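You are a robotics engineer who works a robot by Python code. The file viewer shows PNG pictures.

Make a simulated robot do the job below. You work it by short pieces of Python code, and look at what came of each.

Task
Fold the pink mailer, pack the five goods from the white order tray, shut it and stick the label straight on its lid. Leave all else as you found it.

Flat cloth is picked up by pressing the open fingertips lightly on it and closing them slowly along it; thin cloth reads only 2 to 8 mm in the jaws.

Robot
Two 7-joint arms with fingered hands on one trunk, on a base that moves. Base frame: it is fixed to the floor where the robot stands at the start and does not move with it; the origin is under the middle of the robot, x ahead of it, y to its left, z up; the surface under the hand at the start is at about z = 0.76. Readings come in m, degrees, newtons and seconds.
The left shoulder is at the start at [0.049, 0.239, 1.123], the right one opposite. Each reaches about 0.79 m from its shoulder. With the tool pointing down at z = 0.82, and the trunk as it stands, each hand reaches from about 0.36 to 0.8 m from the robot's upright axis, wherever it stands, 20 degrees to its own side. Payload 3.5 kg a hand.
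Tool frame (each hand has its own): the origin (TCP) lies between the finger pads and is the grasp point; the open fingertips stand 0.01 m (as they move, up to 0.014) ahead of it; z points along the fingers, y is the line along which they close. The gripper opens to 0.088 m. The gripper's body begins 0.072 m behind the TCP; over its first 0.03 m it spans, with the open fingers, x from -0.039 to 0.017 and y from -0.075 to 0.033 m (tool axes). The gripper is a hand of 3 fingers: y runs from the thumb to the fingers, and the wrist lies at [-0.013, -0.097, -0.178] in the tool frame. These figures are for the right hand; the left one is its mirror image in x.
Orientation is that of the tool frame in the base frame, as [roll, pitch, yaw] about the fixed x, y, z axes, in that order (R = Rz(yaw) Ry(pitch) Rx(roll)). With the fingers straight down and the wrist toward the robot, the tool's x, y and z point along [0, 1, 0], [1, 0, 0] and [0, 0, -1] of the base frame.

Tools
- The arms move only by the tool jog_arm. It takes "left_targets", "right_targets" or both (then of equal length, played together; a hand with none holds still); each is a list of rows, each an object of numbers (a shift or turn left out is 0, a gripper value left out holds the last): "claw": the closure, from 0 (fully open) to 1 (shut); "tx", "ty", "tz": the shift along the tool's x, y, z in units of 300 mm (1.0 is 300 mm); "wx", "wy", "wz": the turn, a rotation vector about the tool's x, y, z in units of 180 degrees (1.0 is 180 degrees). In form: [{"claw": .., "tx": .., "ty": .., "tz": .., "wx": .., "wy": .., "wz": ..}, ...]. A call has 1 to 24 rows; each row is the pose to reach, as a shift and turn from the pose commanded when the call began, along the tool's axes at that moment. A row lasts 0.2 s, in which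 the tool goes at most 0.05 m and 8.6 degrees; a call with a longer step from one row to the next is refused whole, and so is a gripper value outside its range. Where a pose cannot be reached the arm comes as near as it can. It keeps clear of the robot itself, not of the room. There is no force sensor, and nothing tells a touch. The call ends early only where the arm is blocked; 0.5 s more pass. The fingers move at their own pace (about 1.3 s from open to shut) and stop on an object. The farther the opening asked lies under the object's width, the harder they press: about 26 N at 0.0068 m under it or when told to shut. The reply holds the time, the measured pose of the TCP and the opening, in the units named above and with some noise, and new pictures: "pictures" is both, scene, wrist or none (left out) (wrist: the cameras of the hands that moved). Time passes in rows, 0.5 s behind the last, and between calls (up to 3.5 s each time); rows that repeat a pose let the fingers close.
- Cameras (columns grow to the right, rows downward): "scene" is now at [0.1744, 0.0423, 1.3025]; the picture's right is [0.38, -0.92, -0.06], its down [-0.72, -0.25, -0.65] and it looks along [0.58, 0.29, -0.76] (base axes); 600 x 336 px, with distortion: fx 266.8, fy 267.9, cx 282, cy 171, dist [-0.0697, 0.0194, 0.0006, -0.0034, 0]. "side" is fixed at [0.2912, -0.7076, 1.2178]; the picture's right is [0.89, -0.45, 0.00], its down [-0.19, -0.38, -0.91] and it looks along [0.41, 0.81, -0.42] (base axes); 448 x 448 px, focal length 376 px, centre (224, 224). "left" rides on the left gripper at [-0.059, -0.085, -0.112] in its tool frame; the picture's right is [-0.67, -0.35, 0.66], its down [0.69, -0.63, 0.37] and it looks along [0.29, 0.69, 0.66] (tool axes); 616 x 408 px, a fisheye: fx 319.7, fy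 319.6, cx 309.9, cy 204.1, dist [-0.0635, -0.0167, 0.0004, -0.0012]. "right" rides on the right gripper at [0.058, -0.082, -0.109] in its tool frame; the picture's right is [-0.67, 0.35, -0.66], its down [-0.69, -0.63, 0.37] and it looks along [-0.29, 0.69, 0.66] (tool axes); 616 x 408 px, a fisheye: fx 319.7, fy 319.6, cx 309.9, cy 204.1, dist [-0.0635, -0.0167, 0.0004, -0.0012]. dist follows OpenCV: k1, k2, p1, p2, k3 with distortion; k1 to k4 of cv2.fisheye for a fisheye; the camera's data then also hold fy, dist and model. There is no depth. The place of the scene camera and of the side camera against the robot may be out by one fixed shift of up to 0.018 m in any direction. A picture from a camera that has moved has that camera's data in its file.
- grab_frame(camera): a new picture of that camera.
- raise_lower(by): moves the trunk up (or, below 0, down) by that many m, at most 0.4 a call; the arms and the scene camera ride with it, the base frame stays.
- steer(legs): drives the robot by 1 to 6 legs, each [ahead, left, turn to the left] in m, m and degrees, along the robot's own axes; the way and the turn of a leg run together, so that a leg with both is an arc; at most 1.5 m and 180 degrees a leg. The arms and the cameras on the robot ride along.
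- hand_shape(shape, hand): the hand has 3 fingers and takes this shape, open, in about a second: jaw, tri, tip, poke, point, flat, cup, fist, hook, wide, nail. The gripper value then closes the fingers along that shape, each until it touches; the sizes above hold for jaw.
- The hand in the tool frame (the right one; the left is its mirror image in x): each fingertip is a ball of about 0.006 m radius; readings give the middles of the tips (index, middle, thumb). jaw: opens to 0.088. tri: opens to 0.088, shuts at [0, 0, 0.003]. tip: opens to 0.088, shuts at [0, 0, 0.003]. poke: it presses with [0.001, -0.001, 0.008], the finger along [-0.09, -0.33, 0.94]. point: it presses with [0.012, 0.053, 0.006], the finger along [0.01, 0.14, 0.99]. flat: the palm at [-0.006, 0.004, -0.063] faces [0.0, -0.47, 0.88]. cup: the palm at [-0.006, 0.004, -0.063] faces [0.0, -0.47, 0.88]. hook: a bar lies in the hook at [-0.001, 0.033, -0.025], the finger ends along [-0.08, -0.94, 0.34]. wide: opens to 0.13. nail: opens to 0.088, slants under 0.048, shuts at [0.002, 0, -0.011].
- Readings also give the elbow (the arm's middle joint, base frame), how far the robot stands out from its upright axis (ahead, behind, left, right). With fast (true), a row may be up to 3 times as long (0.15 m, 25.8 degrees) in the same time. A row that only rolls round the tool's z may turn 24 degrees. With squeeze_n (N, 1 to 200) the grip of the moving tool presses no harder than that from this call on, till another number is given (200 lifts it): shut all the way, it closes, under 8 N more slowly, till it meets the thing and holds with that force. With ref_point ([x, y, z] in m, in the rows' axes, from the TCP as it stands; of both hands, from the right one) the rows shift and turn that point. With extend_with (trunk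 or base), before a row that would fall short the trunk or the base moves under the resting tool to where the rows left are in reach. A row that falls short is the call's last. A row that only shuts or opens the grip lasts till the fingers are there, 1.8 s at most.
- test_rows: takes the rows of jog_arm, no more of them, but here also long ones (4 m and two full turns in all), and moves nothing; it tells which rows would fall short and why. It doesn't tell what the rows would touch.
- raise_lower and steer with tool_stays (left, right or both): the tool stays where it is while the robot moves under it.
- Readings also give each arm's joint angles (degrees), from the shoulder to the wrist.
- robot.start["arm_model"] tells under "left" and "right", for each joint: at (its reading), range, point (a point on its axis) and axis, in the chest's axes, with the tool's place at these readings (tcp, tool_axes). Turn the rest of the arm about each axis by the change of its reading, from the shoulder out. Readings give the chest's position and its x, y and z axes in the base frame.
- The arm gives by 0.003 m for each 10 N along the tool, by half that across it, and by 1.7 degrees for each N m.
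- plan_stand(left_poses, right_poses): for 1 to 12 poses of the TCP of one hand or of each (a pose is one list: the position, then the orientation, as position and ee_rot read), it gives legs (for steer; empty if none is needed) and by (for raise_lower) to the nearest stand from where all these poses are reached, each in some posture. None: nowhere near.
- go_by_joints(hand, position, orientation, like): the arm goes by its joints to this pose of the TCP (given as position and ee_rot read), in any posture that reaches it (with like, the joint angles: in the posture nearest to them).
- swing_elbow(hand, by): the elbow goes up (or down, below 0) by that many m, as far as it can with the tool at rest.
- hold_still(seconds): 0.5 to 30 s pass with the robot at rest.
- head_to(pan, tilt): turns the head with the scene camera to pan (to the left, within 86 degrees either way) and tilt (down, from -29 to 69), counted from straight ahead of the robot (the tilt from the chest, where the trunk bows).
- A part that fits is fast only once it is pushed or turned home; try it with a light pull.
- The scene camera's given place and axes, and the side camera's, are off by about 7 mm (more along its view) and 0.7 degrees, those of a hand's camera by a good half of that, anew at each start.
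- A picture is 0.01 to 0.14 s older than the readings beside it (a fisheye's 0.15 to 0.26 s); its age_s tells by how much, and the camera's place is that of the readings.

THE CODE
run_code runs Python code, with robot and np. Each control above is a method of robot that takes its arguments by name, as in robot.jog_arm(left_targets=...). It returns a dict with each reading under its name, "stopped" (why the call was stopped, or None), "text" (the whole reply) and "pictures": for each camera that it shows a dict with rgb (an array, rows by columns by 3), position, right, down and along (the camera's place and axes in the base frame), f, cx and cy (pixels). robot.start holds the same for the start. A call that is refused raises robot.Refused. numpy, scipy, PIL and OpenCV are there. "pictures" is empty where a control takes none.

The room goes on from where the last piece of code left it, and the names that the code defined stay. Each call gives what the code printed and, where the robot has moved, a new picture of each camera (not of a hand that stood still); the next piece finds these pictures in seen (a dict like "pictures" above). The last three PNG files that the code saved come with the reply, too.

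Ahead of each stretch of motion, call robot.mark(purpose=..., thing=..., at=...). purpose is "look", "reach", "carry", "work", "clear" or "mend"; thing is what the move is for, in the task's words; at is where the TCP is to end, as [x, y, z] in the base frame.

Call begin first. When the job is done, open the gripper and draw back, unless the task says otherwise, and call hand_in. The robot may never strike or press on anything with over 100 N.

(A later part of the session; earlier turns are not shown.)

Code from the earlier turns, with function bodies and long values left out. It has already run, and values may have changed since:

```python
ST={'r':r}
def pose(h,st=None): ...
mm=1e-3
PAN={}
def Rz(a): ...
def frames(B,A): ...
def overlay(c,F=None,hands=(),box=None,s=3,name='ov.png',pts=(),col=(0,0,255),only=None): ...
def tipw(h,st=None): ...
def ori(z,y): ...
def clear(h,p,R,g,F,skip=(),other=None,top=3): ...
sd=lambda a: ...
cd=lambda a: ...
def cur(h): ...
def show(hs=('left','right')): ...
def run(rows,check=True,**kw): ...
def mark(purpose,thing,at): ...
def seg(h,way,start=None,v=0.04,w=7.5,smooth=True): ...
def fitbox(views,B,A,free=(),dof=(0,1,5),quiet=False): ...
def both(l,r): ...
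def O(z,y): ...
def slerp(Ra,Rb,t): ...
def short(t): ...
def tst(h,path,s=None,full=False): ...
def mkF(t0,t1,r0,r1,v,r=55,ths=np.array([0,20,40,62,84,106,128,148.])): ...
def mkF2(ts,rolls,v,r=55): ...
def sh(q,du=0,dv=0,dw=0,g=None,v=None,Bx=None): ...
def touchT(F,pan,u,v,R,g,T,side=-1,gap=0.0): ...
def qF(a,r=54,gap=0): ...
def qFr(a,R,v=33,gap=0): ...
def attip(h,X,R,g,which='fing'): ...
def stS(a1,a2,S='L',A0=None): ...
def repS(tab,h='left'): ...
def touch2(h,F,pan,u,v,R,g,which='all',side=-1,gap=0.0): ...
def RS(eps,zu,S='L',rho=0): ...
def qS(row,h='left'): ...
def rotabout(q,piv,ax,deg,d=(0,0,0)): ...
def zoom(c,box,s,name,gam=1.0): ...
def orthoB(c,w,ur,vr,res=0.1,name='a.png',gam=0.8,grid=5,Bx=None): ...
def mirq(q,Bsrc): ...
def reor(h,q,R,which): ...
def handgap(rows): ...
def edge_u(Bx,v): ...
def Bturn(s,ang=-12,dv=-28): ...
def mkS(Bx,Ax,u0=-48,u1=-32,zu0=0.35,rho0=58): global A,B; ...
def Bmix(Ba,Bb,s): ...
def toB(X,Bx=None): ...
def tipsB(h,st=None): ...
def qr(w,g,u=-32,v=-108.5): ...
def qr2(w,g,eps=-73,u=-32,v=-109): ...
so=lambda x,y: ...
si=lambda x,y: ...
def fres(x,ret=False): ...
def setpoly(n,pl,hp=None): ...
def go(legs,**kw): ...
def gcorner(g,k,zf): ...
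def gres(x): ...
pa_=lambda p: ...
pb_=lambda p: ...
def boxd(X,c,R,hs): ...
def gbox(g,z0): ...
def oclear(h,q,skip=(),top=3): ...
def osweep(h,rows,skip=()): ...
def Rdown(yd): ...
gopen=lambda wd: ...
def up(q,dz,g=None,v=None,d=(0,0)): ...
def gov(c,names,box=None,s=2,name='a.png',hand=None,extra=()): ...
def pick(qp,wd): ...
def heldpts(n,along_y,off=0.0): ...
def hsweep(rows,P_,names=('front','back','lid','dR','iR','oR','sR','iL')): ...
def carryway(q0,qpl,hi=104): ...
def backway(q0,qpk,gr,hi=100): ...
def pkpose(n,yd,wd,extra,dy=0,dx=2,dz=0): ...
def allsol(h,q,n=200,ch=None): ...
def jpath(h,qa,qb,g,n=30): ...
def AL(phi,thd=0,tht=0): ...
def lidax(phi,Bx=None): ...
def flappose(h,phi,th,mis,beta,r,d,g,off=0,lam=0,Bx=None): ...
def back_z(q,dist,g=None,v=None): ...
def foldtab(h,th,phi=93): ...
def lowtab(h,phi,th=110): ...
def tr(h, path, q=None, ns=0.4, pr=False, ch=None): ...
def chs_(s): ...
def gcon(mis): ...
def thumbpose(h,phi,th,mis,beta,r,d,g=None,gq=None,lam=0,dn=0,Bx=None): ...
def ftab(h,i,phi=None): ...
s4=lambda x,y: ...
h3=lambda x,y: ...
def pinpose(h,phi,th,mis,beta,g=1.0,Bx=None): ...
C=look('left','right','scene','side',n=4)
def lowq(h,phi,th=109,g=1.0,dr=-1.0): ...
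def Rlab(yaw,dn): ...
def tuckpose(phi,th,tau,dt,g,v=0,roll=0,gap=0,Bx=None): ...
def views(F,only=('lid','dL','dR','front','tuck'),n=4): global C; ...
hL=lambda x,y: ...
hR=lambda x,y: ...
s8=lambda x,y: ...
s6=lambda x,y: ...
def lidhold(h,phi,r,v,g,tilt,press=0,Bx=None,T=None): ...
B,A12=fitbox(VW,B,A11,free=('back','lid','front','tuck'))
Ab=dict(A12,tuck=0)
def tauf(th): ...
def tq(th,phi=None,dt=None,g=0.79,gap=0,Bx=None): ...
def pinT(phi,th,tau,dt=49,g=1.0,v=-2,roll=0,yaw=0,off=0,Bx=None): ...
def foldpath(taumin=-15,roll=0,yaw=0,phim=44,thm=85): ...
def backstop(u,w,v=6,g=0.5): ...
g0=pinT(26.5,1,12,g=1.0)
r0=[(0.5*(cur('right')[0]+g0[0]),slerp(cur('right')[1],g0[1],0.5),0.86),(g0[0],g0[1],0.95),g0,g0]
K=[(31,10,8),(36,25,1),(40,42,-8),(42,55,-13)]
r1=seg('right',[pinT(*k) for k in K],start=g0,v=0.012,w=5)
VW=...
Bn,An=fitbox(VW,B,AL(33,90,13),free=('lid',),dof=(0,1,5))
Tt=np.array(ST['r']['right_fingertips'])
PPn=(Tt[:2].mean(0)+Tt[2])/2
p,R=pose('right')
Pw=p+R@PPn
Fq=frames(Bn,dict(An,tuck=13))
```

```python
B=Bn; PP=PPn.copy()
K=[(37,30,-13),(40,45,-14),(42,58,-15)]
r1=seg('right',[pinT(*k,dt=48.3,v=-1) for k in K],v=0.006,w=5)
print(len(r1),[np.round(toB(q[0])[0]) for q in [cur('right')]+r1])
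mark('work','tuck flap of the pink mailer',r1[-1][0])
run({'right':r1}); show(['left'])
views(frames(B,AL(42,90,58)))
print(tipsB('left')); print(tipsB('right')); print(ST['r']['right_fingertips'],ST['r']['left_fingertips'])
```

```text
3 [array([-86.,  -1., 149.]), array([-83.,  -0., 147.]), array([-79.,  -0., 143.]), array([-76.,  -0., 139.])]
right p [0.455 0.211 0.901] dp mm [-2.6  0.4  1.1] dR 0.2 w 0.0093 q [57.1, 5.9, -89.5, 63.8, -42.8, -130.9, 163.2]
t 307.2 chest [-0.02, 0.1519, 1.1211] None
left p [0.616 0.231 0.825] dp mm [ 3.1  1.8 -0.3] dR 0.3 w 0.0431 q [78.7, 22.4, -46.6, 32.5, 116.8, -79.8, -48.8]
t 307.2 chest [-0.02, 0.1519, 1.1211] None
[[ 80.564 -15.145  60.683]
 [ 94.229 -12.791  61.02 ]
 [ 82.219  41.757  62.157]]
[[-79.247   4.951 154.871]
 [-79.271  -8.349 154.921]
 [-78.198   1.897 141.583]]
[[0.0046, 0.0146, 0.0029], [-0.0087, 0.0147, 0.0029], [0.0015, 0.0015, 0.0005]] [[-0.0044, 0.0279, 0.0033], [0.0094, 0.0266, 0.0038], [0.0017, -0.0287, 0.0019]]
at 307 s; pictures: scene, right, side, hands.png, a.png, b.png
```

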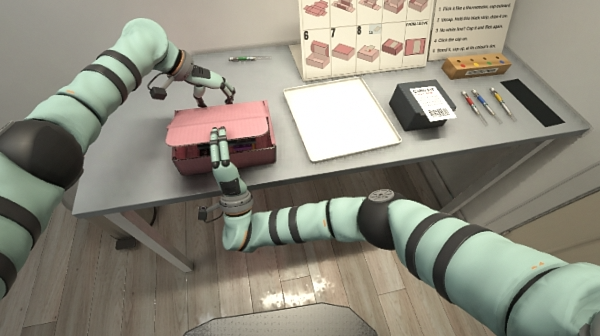

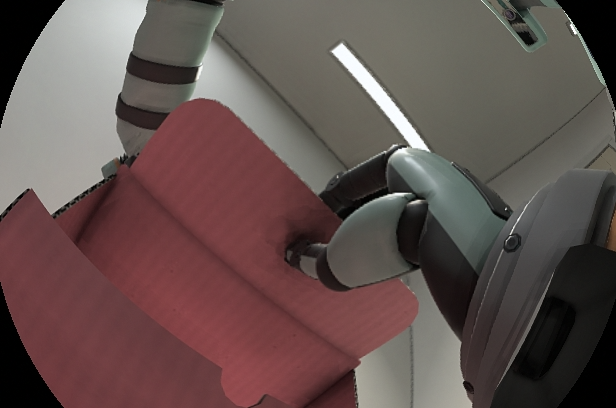

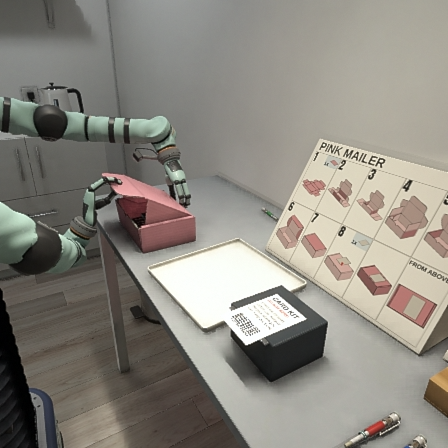

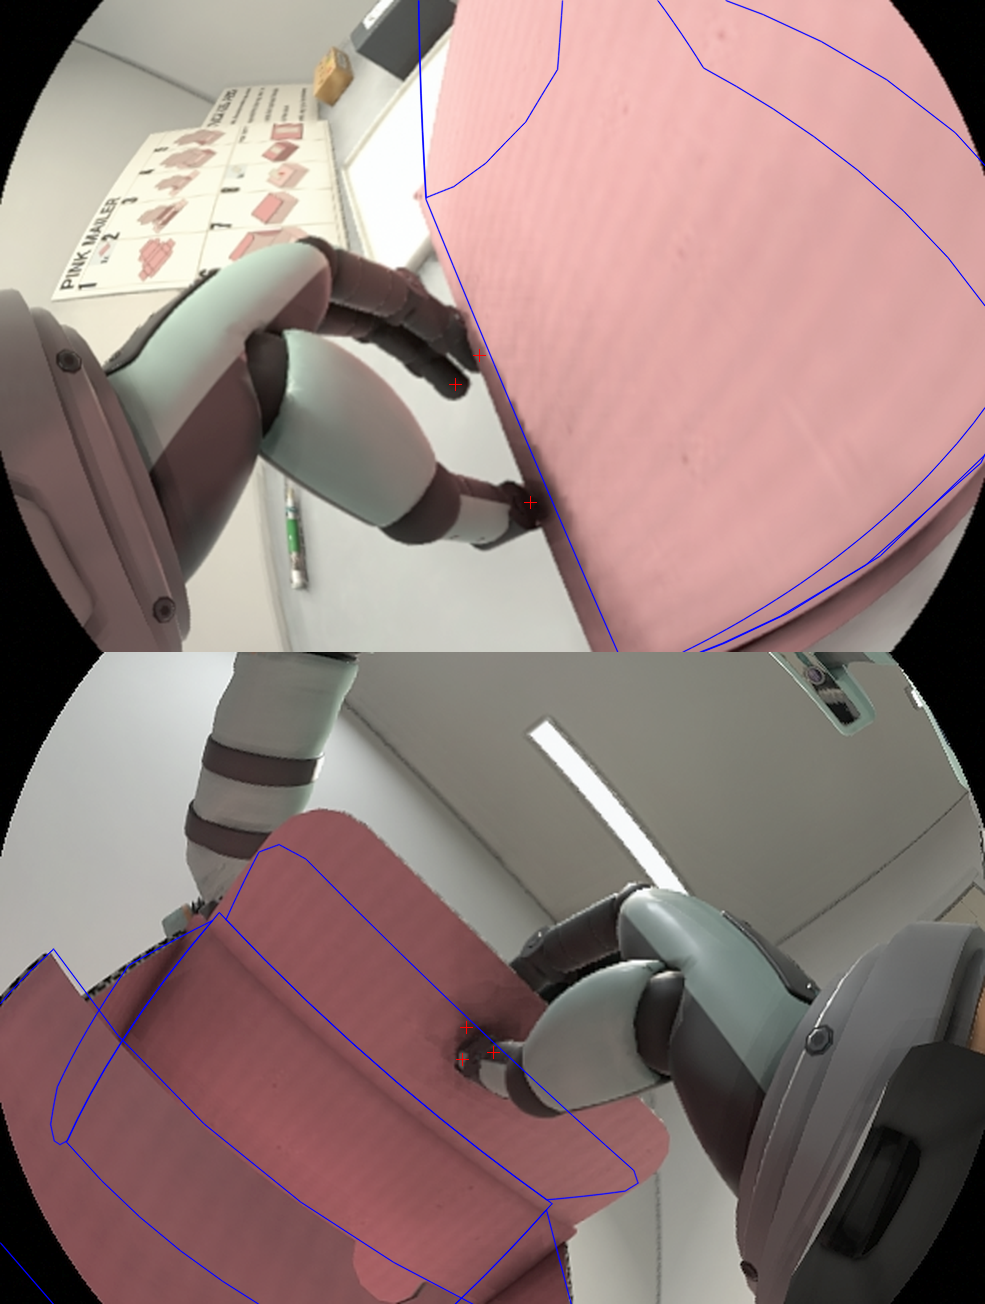

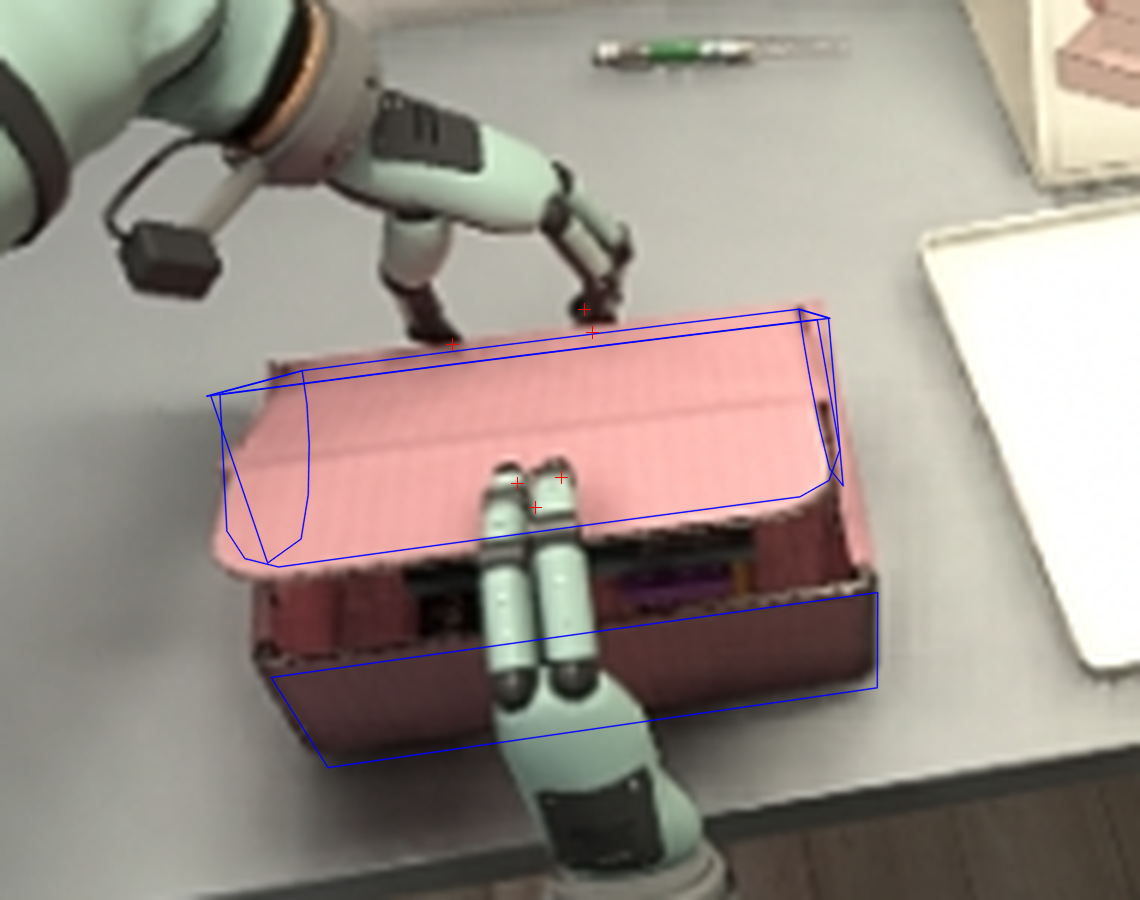

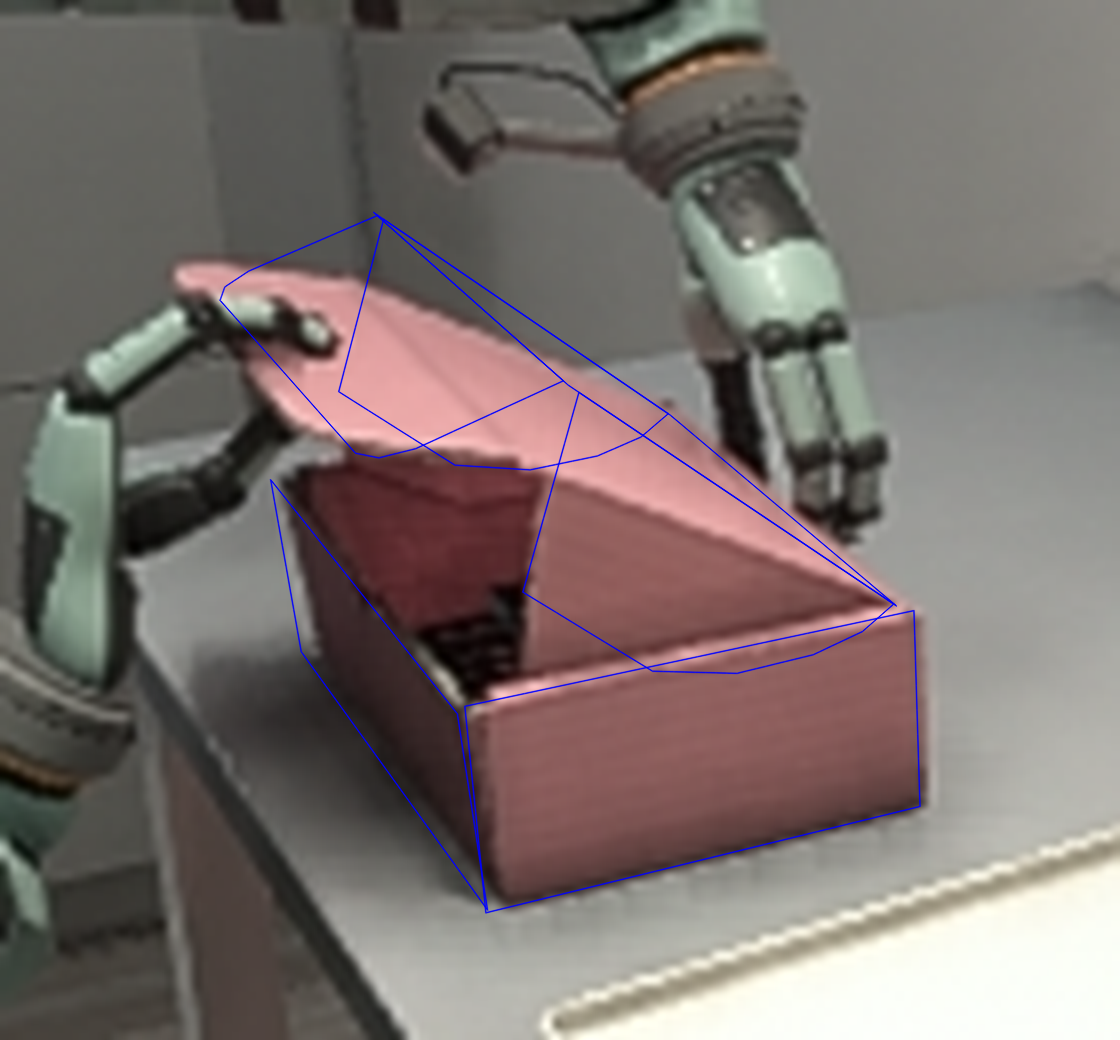

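```python
PP=np.array([-0.001,0,0.003])
q=cur('right')
a1=pinT(31.2,8,-5,dt=44,g=0.8,v=-1,off=-5)
a2=pinT(31.2,1,10,dt=52,g=0.8,v=-1)
r0=[(q[0],q[1],0.82)]+seg('right',[a1,a2],start=(q[0],q[1],0.82),v=0.015)
for i,qq in enumerate(r0): print(np.round(toB(qq[0])[0]),round(qq[2],2),clear('right',*qq,frames(B,AL(31.2,90,1)),top=3))
print([c for c in clear('left',*pose('left'),0.5,frames(B,AL(45,90,20)),top=30) if c[2] in('cam','flg','wr','palm')][0])
mark('mend','tuck flap of the pink mailer',r0[-1][0])
run({'right':r0})
views(frames(B,AL(31.2,90,1)))
print(tipsB('left')); print(tipsB('right')); print(ST['r']['right_fingertips'])
```

```text
[-76.  -0. 139.] 0.82 [(-4.5, 'tuck', 'mid'), (-2.7, 'tuck', 'idx'), (17.5, 'tuck', 'thb')]
[-86.  -0. 146.] 0.81 [(-6.7, 'tuck', 'mid'), (-4.8, 'tuck', 'idx'), (17.7, 'tuck', 'thb')]
[-92.   0. 153.] 0.8 [(-6.5, 'tuck', 'idx'), (-5.0, 'tuck', 'mid'), (16.5, 'tuck', 'thb')]
[-93.   0. 158.] 0.8 [(-2.5, 'tuck', 'idx'), (-0.6, 'tuck', 'mid'), (13.4, 'tuck', 'thb')]
[-94.   0. 163.] 0.8 [(2.2, 'tuck', 'idx'), (3.5, 'tuck', 'mid'), (10.5, 'tuck', 'thb')]
[-94.  -0. 167.] 0.8 [(6.5, 'tuck', 'idx'), (7.1, 'tuck', 'mid'), (8.0, 'tuck', 'thb')]
(13.2, 'lid', 'cam')
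right p [0.441 0.209 0.928] dp mm [ 1.2 -0.7  0.4] dR 0.3 w 0.0111 q [60.5, 15.3, -87.7, 97.5, -24.1, -123.7, 138.2]
t 309.3 chest [-0.0197, 0.1517, 1.1216] None
[[ 77.839 -16.416  61.296]
 [ 92.262 -14.2    62.557]
 [ 77.722  39.747  63.152]]
[[-89.011   3.903 179.771]
 [-88.332  -9.392 180.518]
 [-94.033  -0.467 165.037]]
[[0.0046, 0.0132, 0.0018], [-0.0087, 0.014, 0.0023], [0.0003, -0.0022, -0.0006]]
at 310 s; pictures: scene, right, side, hands.png, a.png, b.png
```

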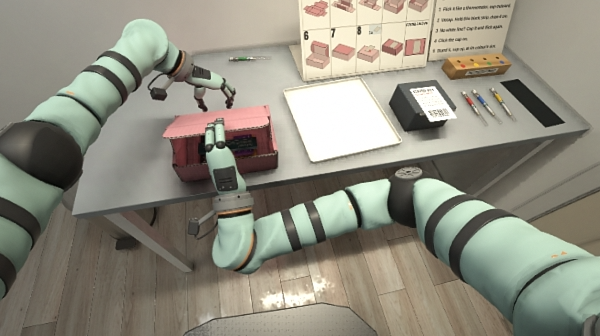

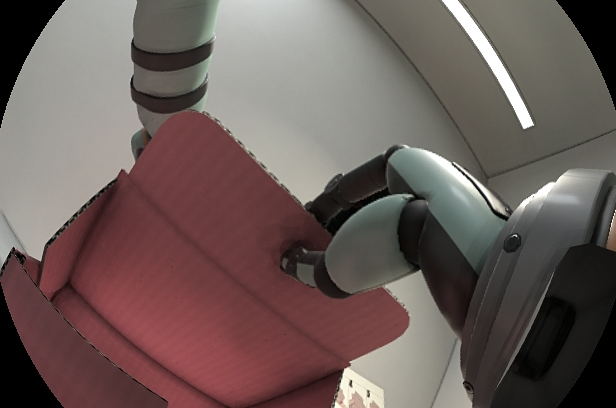

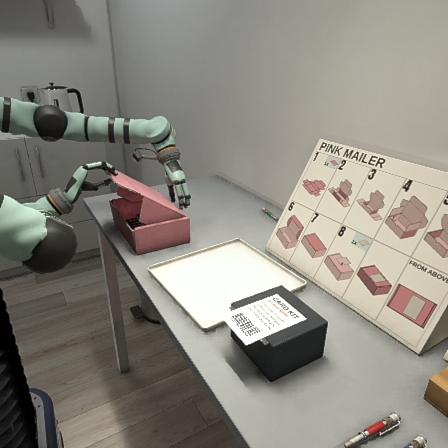

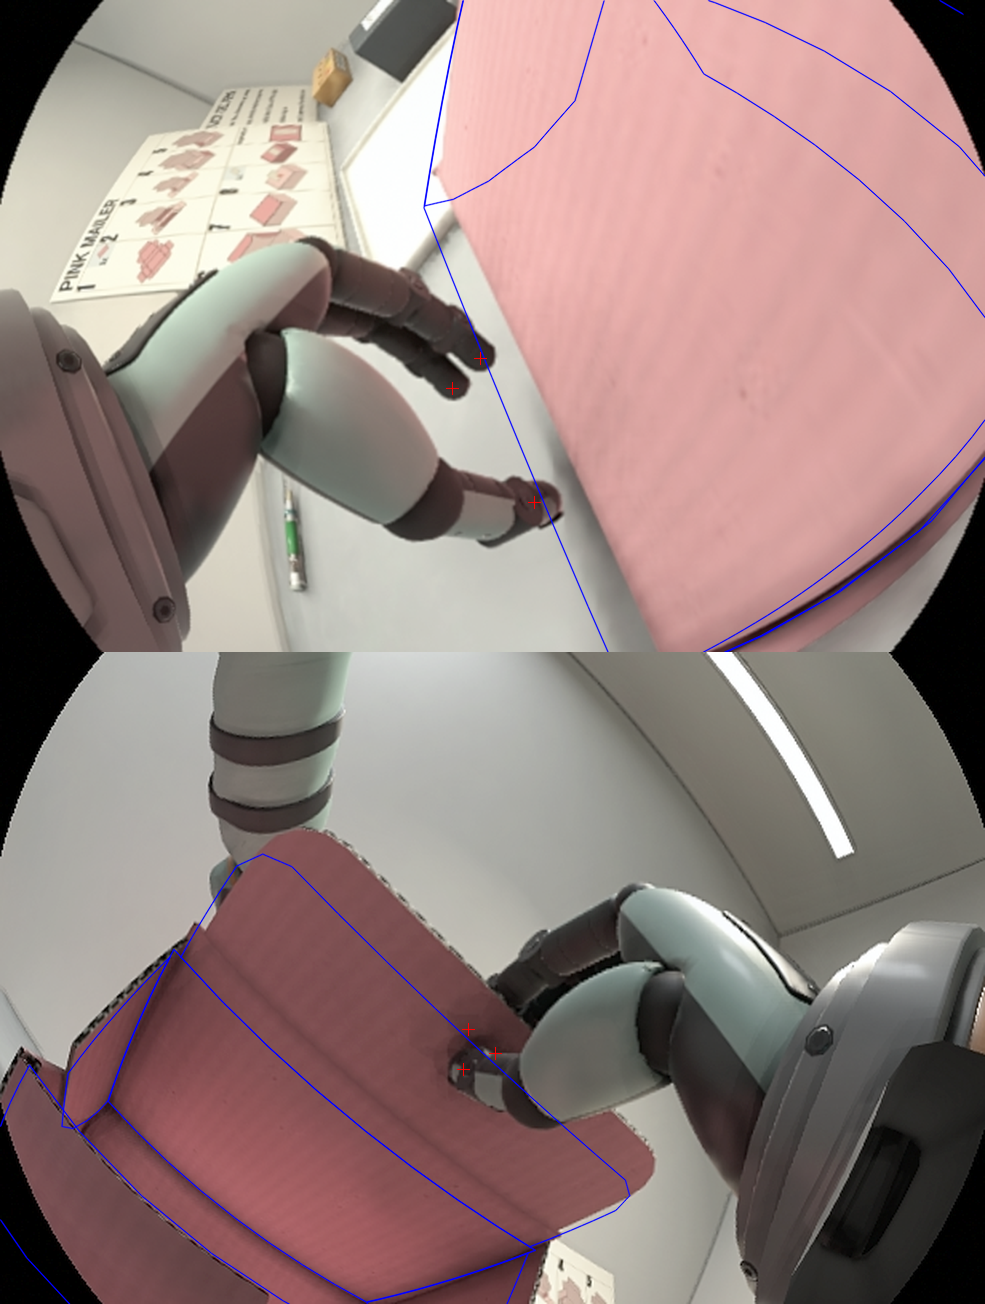

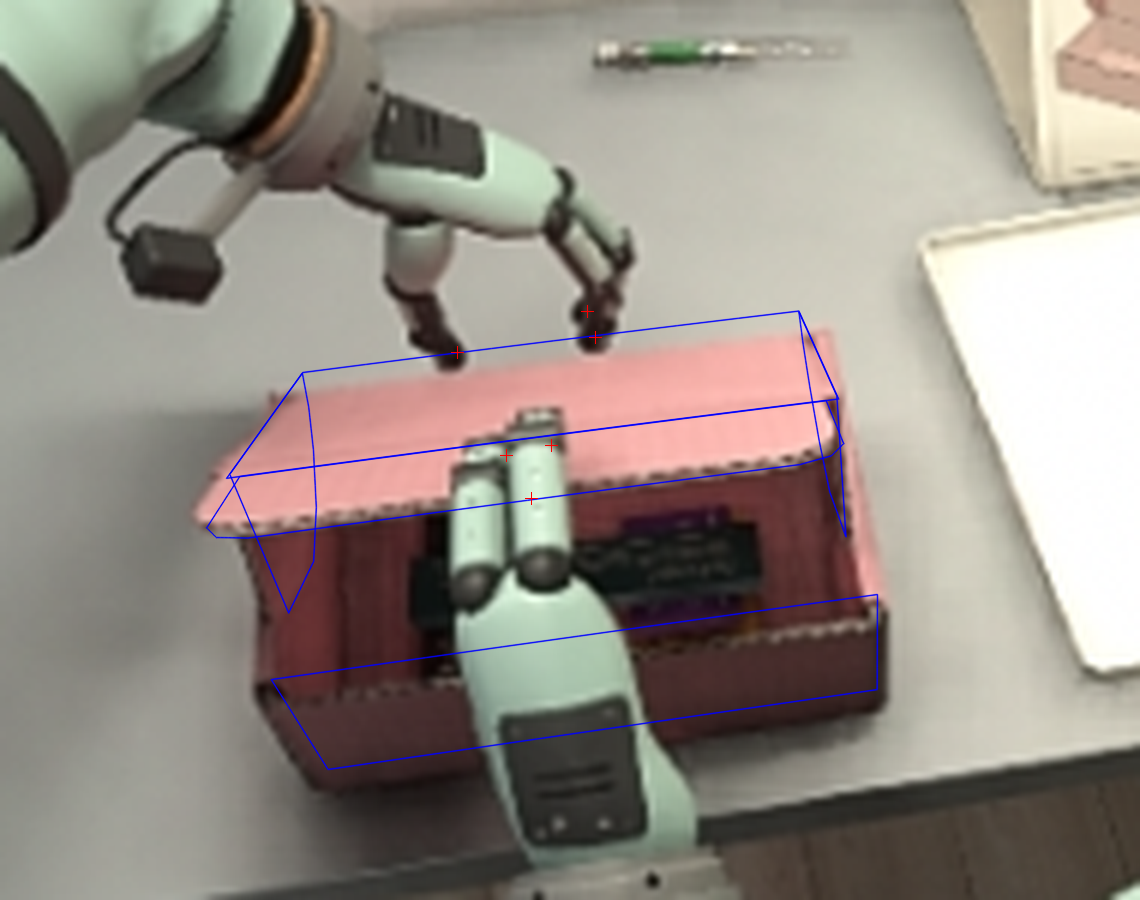

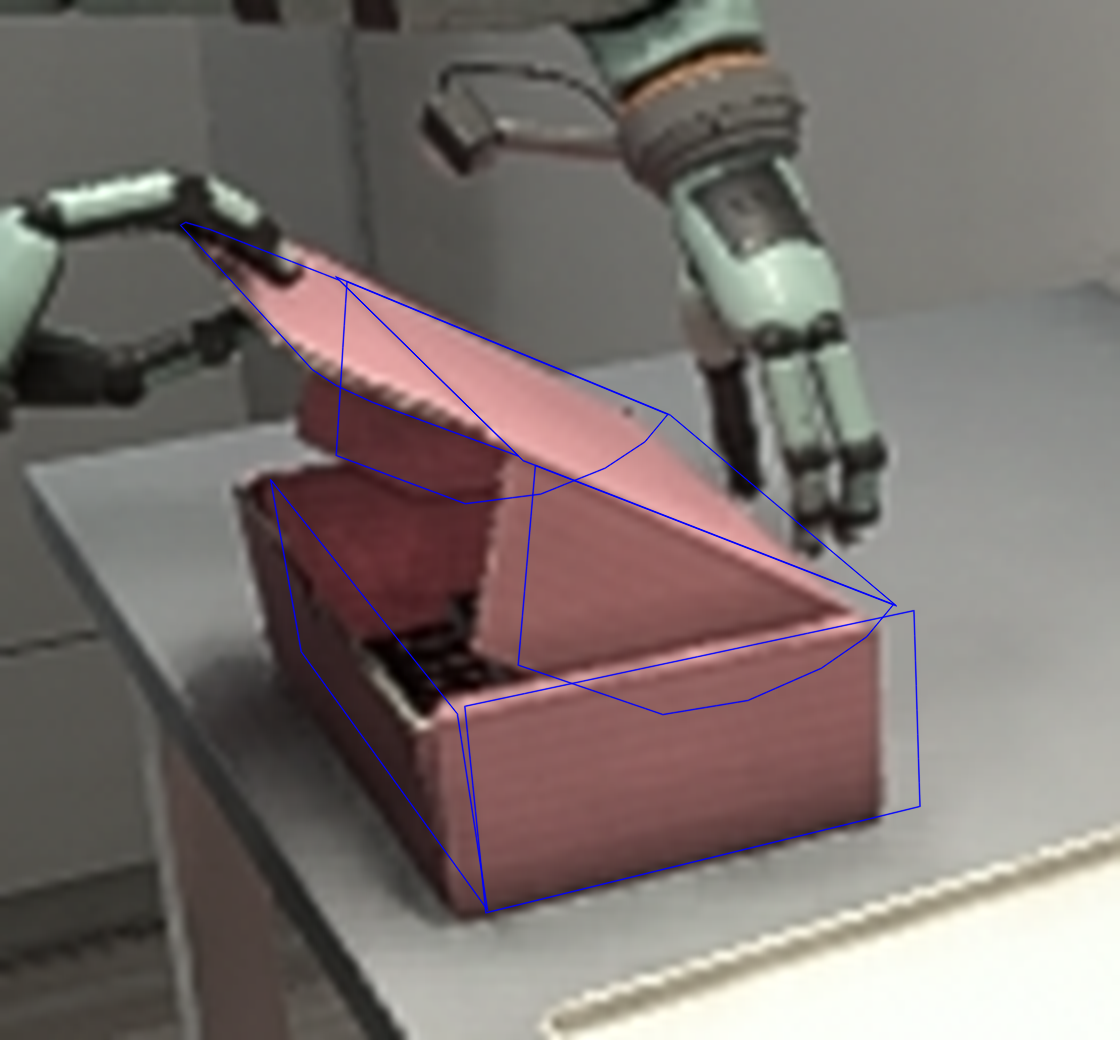

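```python
r=robot.grab_frame(camera='right'); print(r['text'][:900])
VW=[(C['right'],{('lid',278.7,100.2):hR(196,924),('lid',278.7,-100.2):hR(560,1235),('front',-140,108):hR(21,1049)}),
    (C['side'],{('lid',278.7,-100.2):s8(497,444),('lid',141.1,-100.2):s8(856,612),('base',-73.3,-109.5):s8(452,917),('base',73.3,-109.5):s8(882,818)}),
    (C['scene'],{('lid',141.1,-100.2):s6(808,335),('front',-140,-108):s6(882,616),('front',-140,108):s6(262,700)})]
Bn,An=fitbox(VW,B,AL(33,90,1),free=('lid','back'),dof=(0,1,5))
print('phi',180-An['back']-An['lid'])
Fq=frames(Bn,dict(An,tuck=0)); 
p,R=pose('right'); Pw=np.array(ST['r']['right_fingertips'])@R.T+p; print((Pw-Fq['tuck'][0])@Fq['tuck'][1]/mm-[278.7,0,0])
views(Fq,only=('lid','tuck','front','sL','sR'))
```

```text
taken
box [0.523 0.213 0.761] rpy [0.  0.  1.7] {'back': 94.6, 'lid': 48.8, 'ebL': 90.0, 'ebR': 90.0, 'oL': 90.0, 'front': 87.4, 'efL': 90.0, 'efR': 90.0, 'sL': 90.0, 'iL': 90.0, 'oR': 90.0, 'sR': 90.0, 'iR': 90.0, 'dL': 90.0, 'dR': 90.0, 'tuck': 1.0} res [1.7 1.2 7.2 1.8 1.  0.9 0.8 0.8 1.  1.2]
phi 36.6214038552549
[[45.303  3.394 -2.643]
 [45.06  -9.891 -3.754]
 [40.497 -1.043 12.143]]
at 310 s; pictures: hands.png, a.png, b.png
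```

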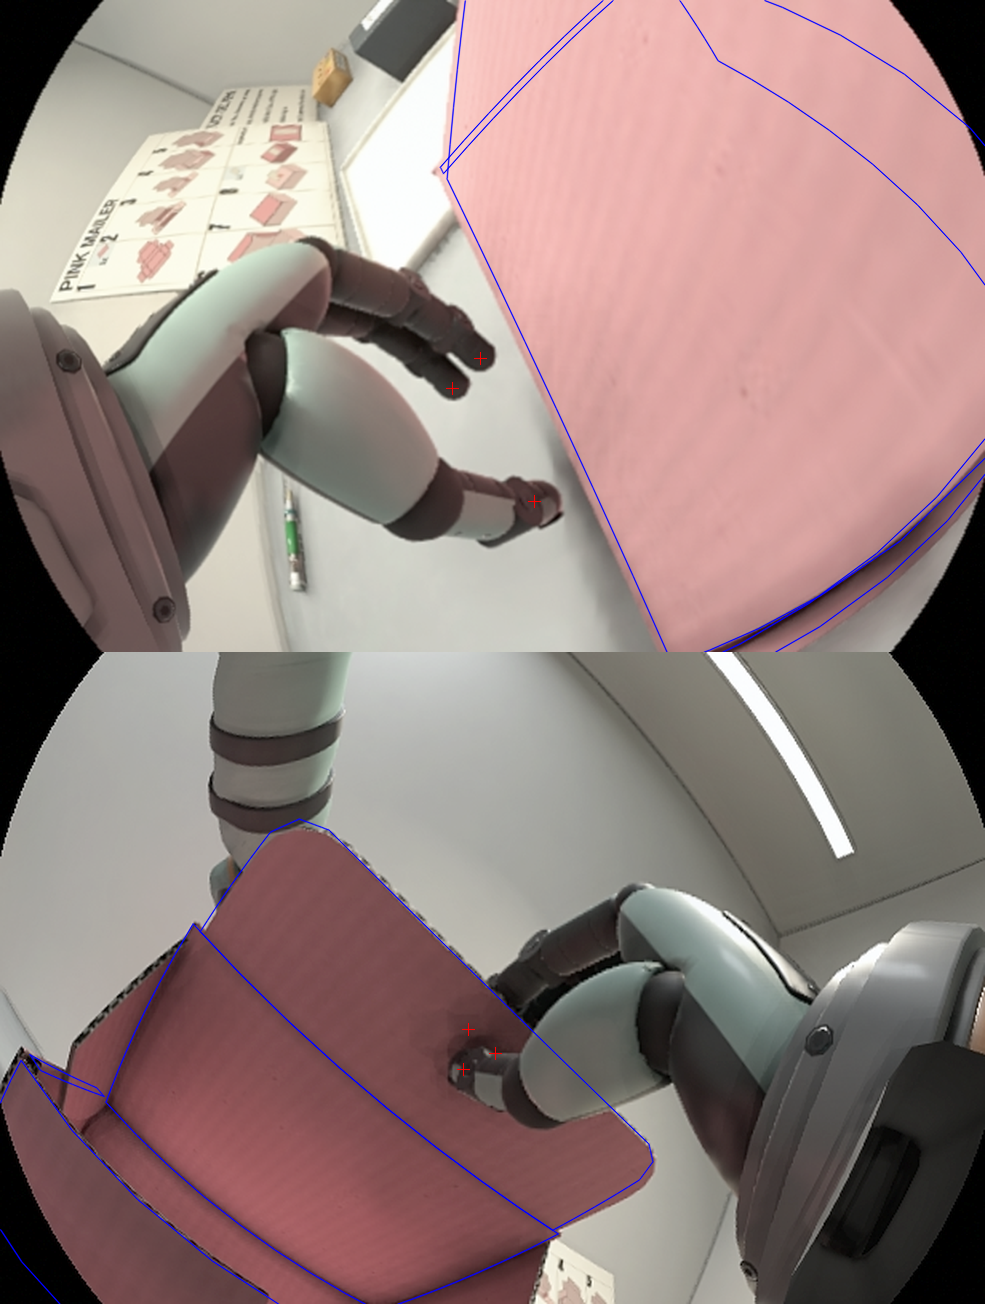

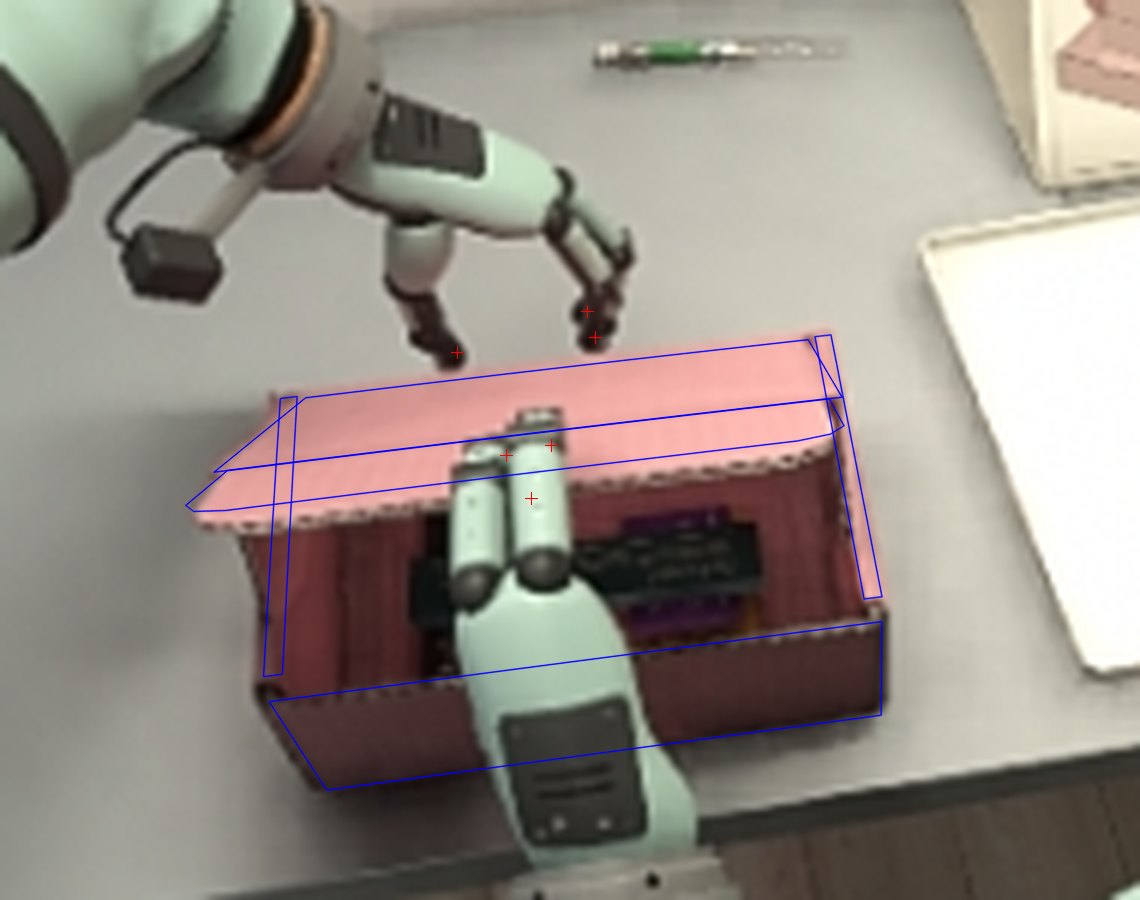

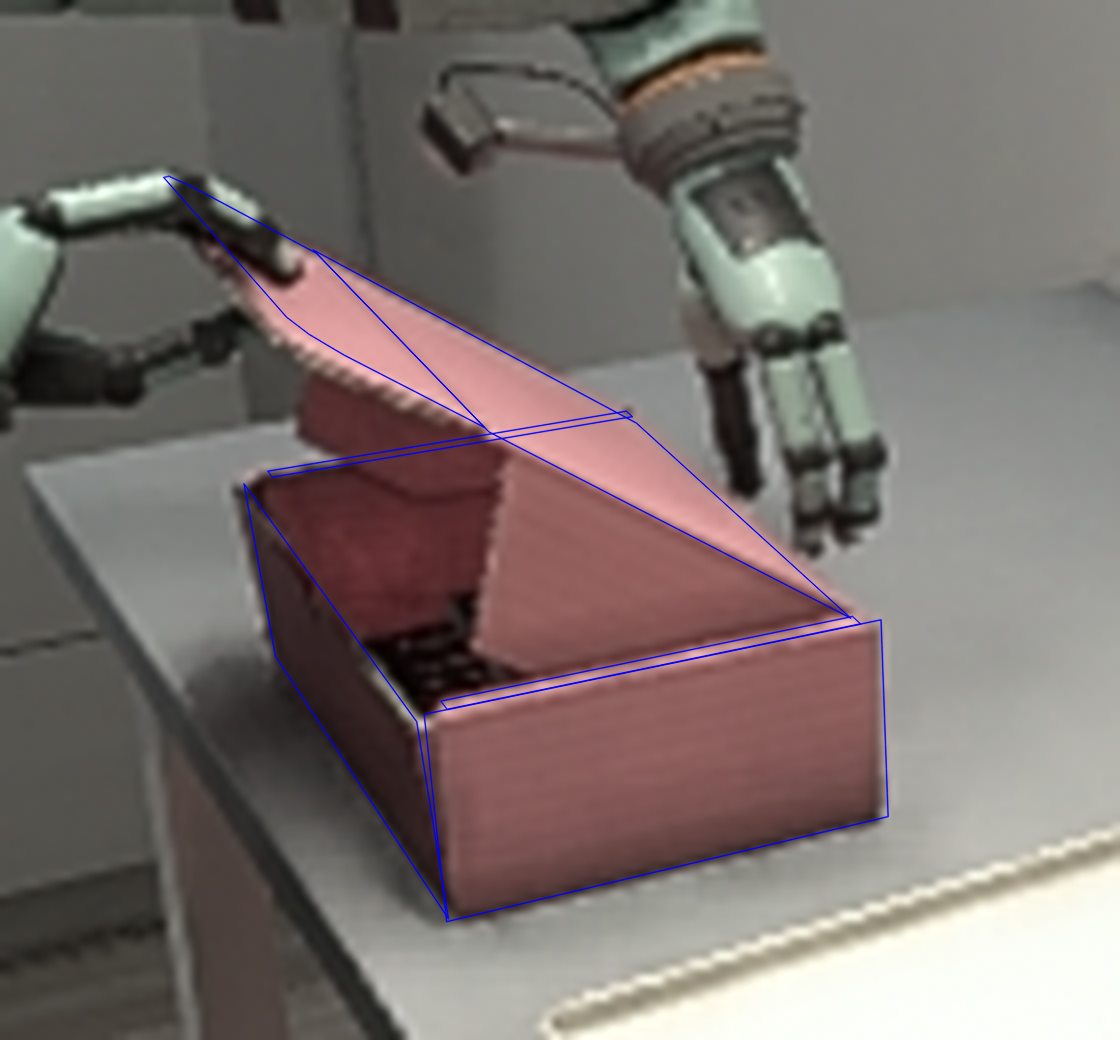

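```python
B=Bn; Ab['back']=94.3
Tt=np.array(ST['r']['right_fingertips']); PP=(Tt[:2].mean(0)+Tt[2])/2; print(PP)
p,R=pose('right'); print(toB(p+R@PP), toB(pinT(35.8,7,10,dt=43,v=-2)[0]),toB(p))
Rl=Rz(5)@B[1]@ori((sd(1),0,-cd(1)),(0,-1,0))
ql=backstop(75.8,61,13); print(clear('left',*ql,frames(B,AL(46,90,18)),top=30)[:3],[c for c in clear('left',*ql,frames(B,AL(46,90,18)),top=30) if c[2] in('cam','flg','wr','palm')][0])
q=cur('right')
r0=[(q[0],q[1],1.0)]+seg('right',[pinT(41,12,8,dt=43),pinT(46,18,4,dt=43)],start=(q[0],q[1],1.0),v=0.008)
l0=seg('left',[ql],v=0.004)
print(len(r0),len(l0),[np.round(toB(x[0])[0]) for x in r0])
mark('work','tuck flap of the pink mailer',r0[-1][0])
run(both(l0,r0),squeeze_n=200)
views(frames(B,AL(46,90,18)))
print(tipsB('left')); print(tipsB('right')); print(ST['r']['right_fingertips'])
```

```text
[-0.001  0.006  0.001]
[[-80.638  -2.146 172.591]] [[-83.786  -1.125 164.289]] [[-82.356  -1.319 167.1  ]]
[(0.4, 'back', 'thb'), (0.4, 'lid', 'thb'), (0.9, 'back', 'idx')] (15.7, 'lid', 'cam')
4 3 [array([-83.,  -1., 167.]), array([-78.,  -1., 172.]), array([-73.,  -1., 177.]), array([-67.,  -1., 182.])]
left p [0.602 0.229 0.825] dp mm [0.7 0.3 0.5] dR 0.4 w 0.0442 q [76.9, 24.0, -47.0, 37.6, 117.4, -81.4, -44.3]
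right p [0.456 0.21  0.942] dp mm [ 0.3 -0.5 -1. ] dR 0.5 w 0.0067 q [62.3, 14.9, -87.3, 93.0, -27.7, -123.3, 140.2]
t 311.8 chest [-0.0195, 0.1519, 1.1216] None
[[ 76.435 -15.034  59.664]
 [ 90.868 -12.62   60.287]
 [ 76.691  41.826  60.552]]
[[-65.515  -0.919 191.001]
 [-63.418 -11.515 190.5  ]
 [-67.457  -2.477 181.127]]
[[0.0007, 0.01, 0.0009], [-0.0099, 0.0096, 0.003], [-0.0008, 0.0, -0.0003]]
at 312 s; pictures: scene, right, left, side, hands.png, a.png, b.png
```

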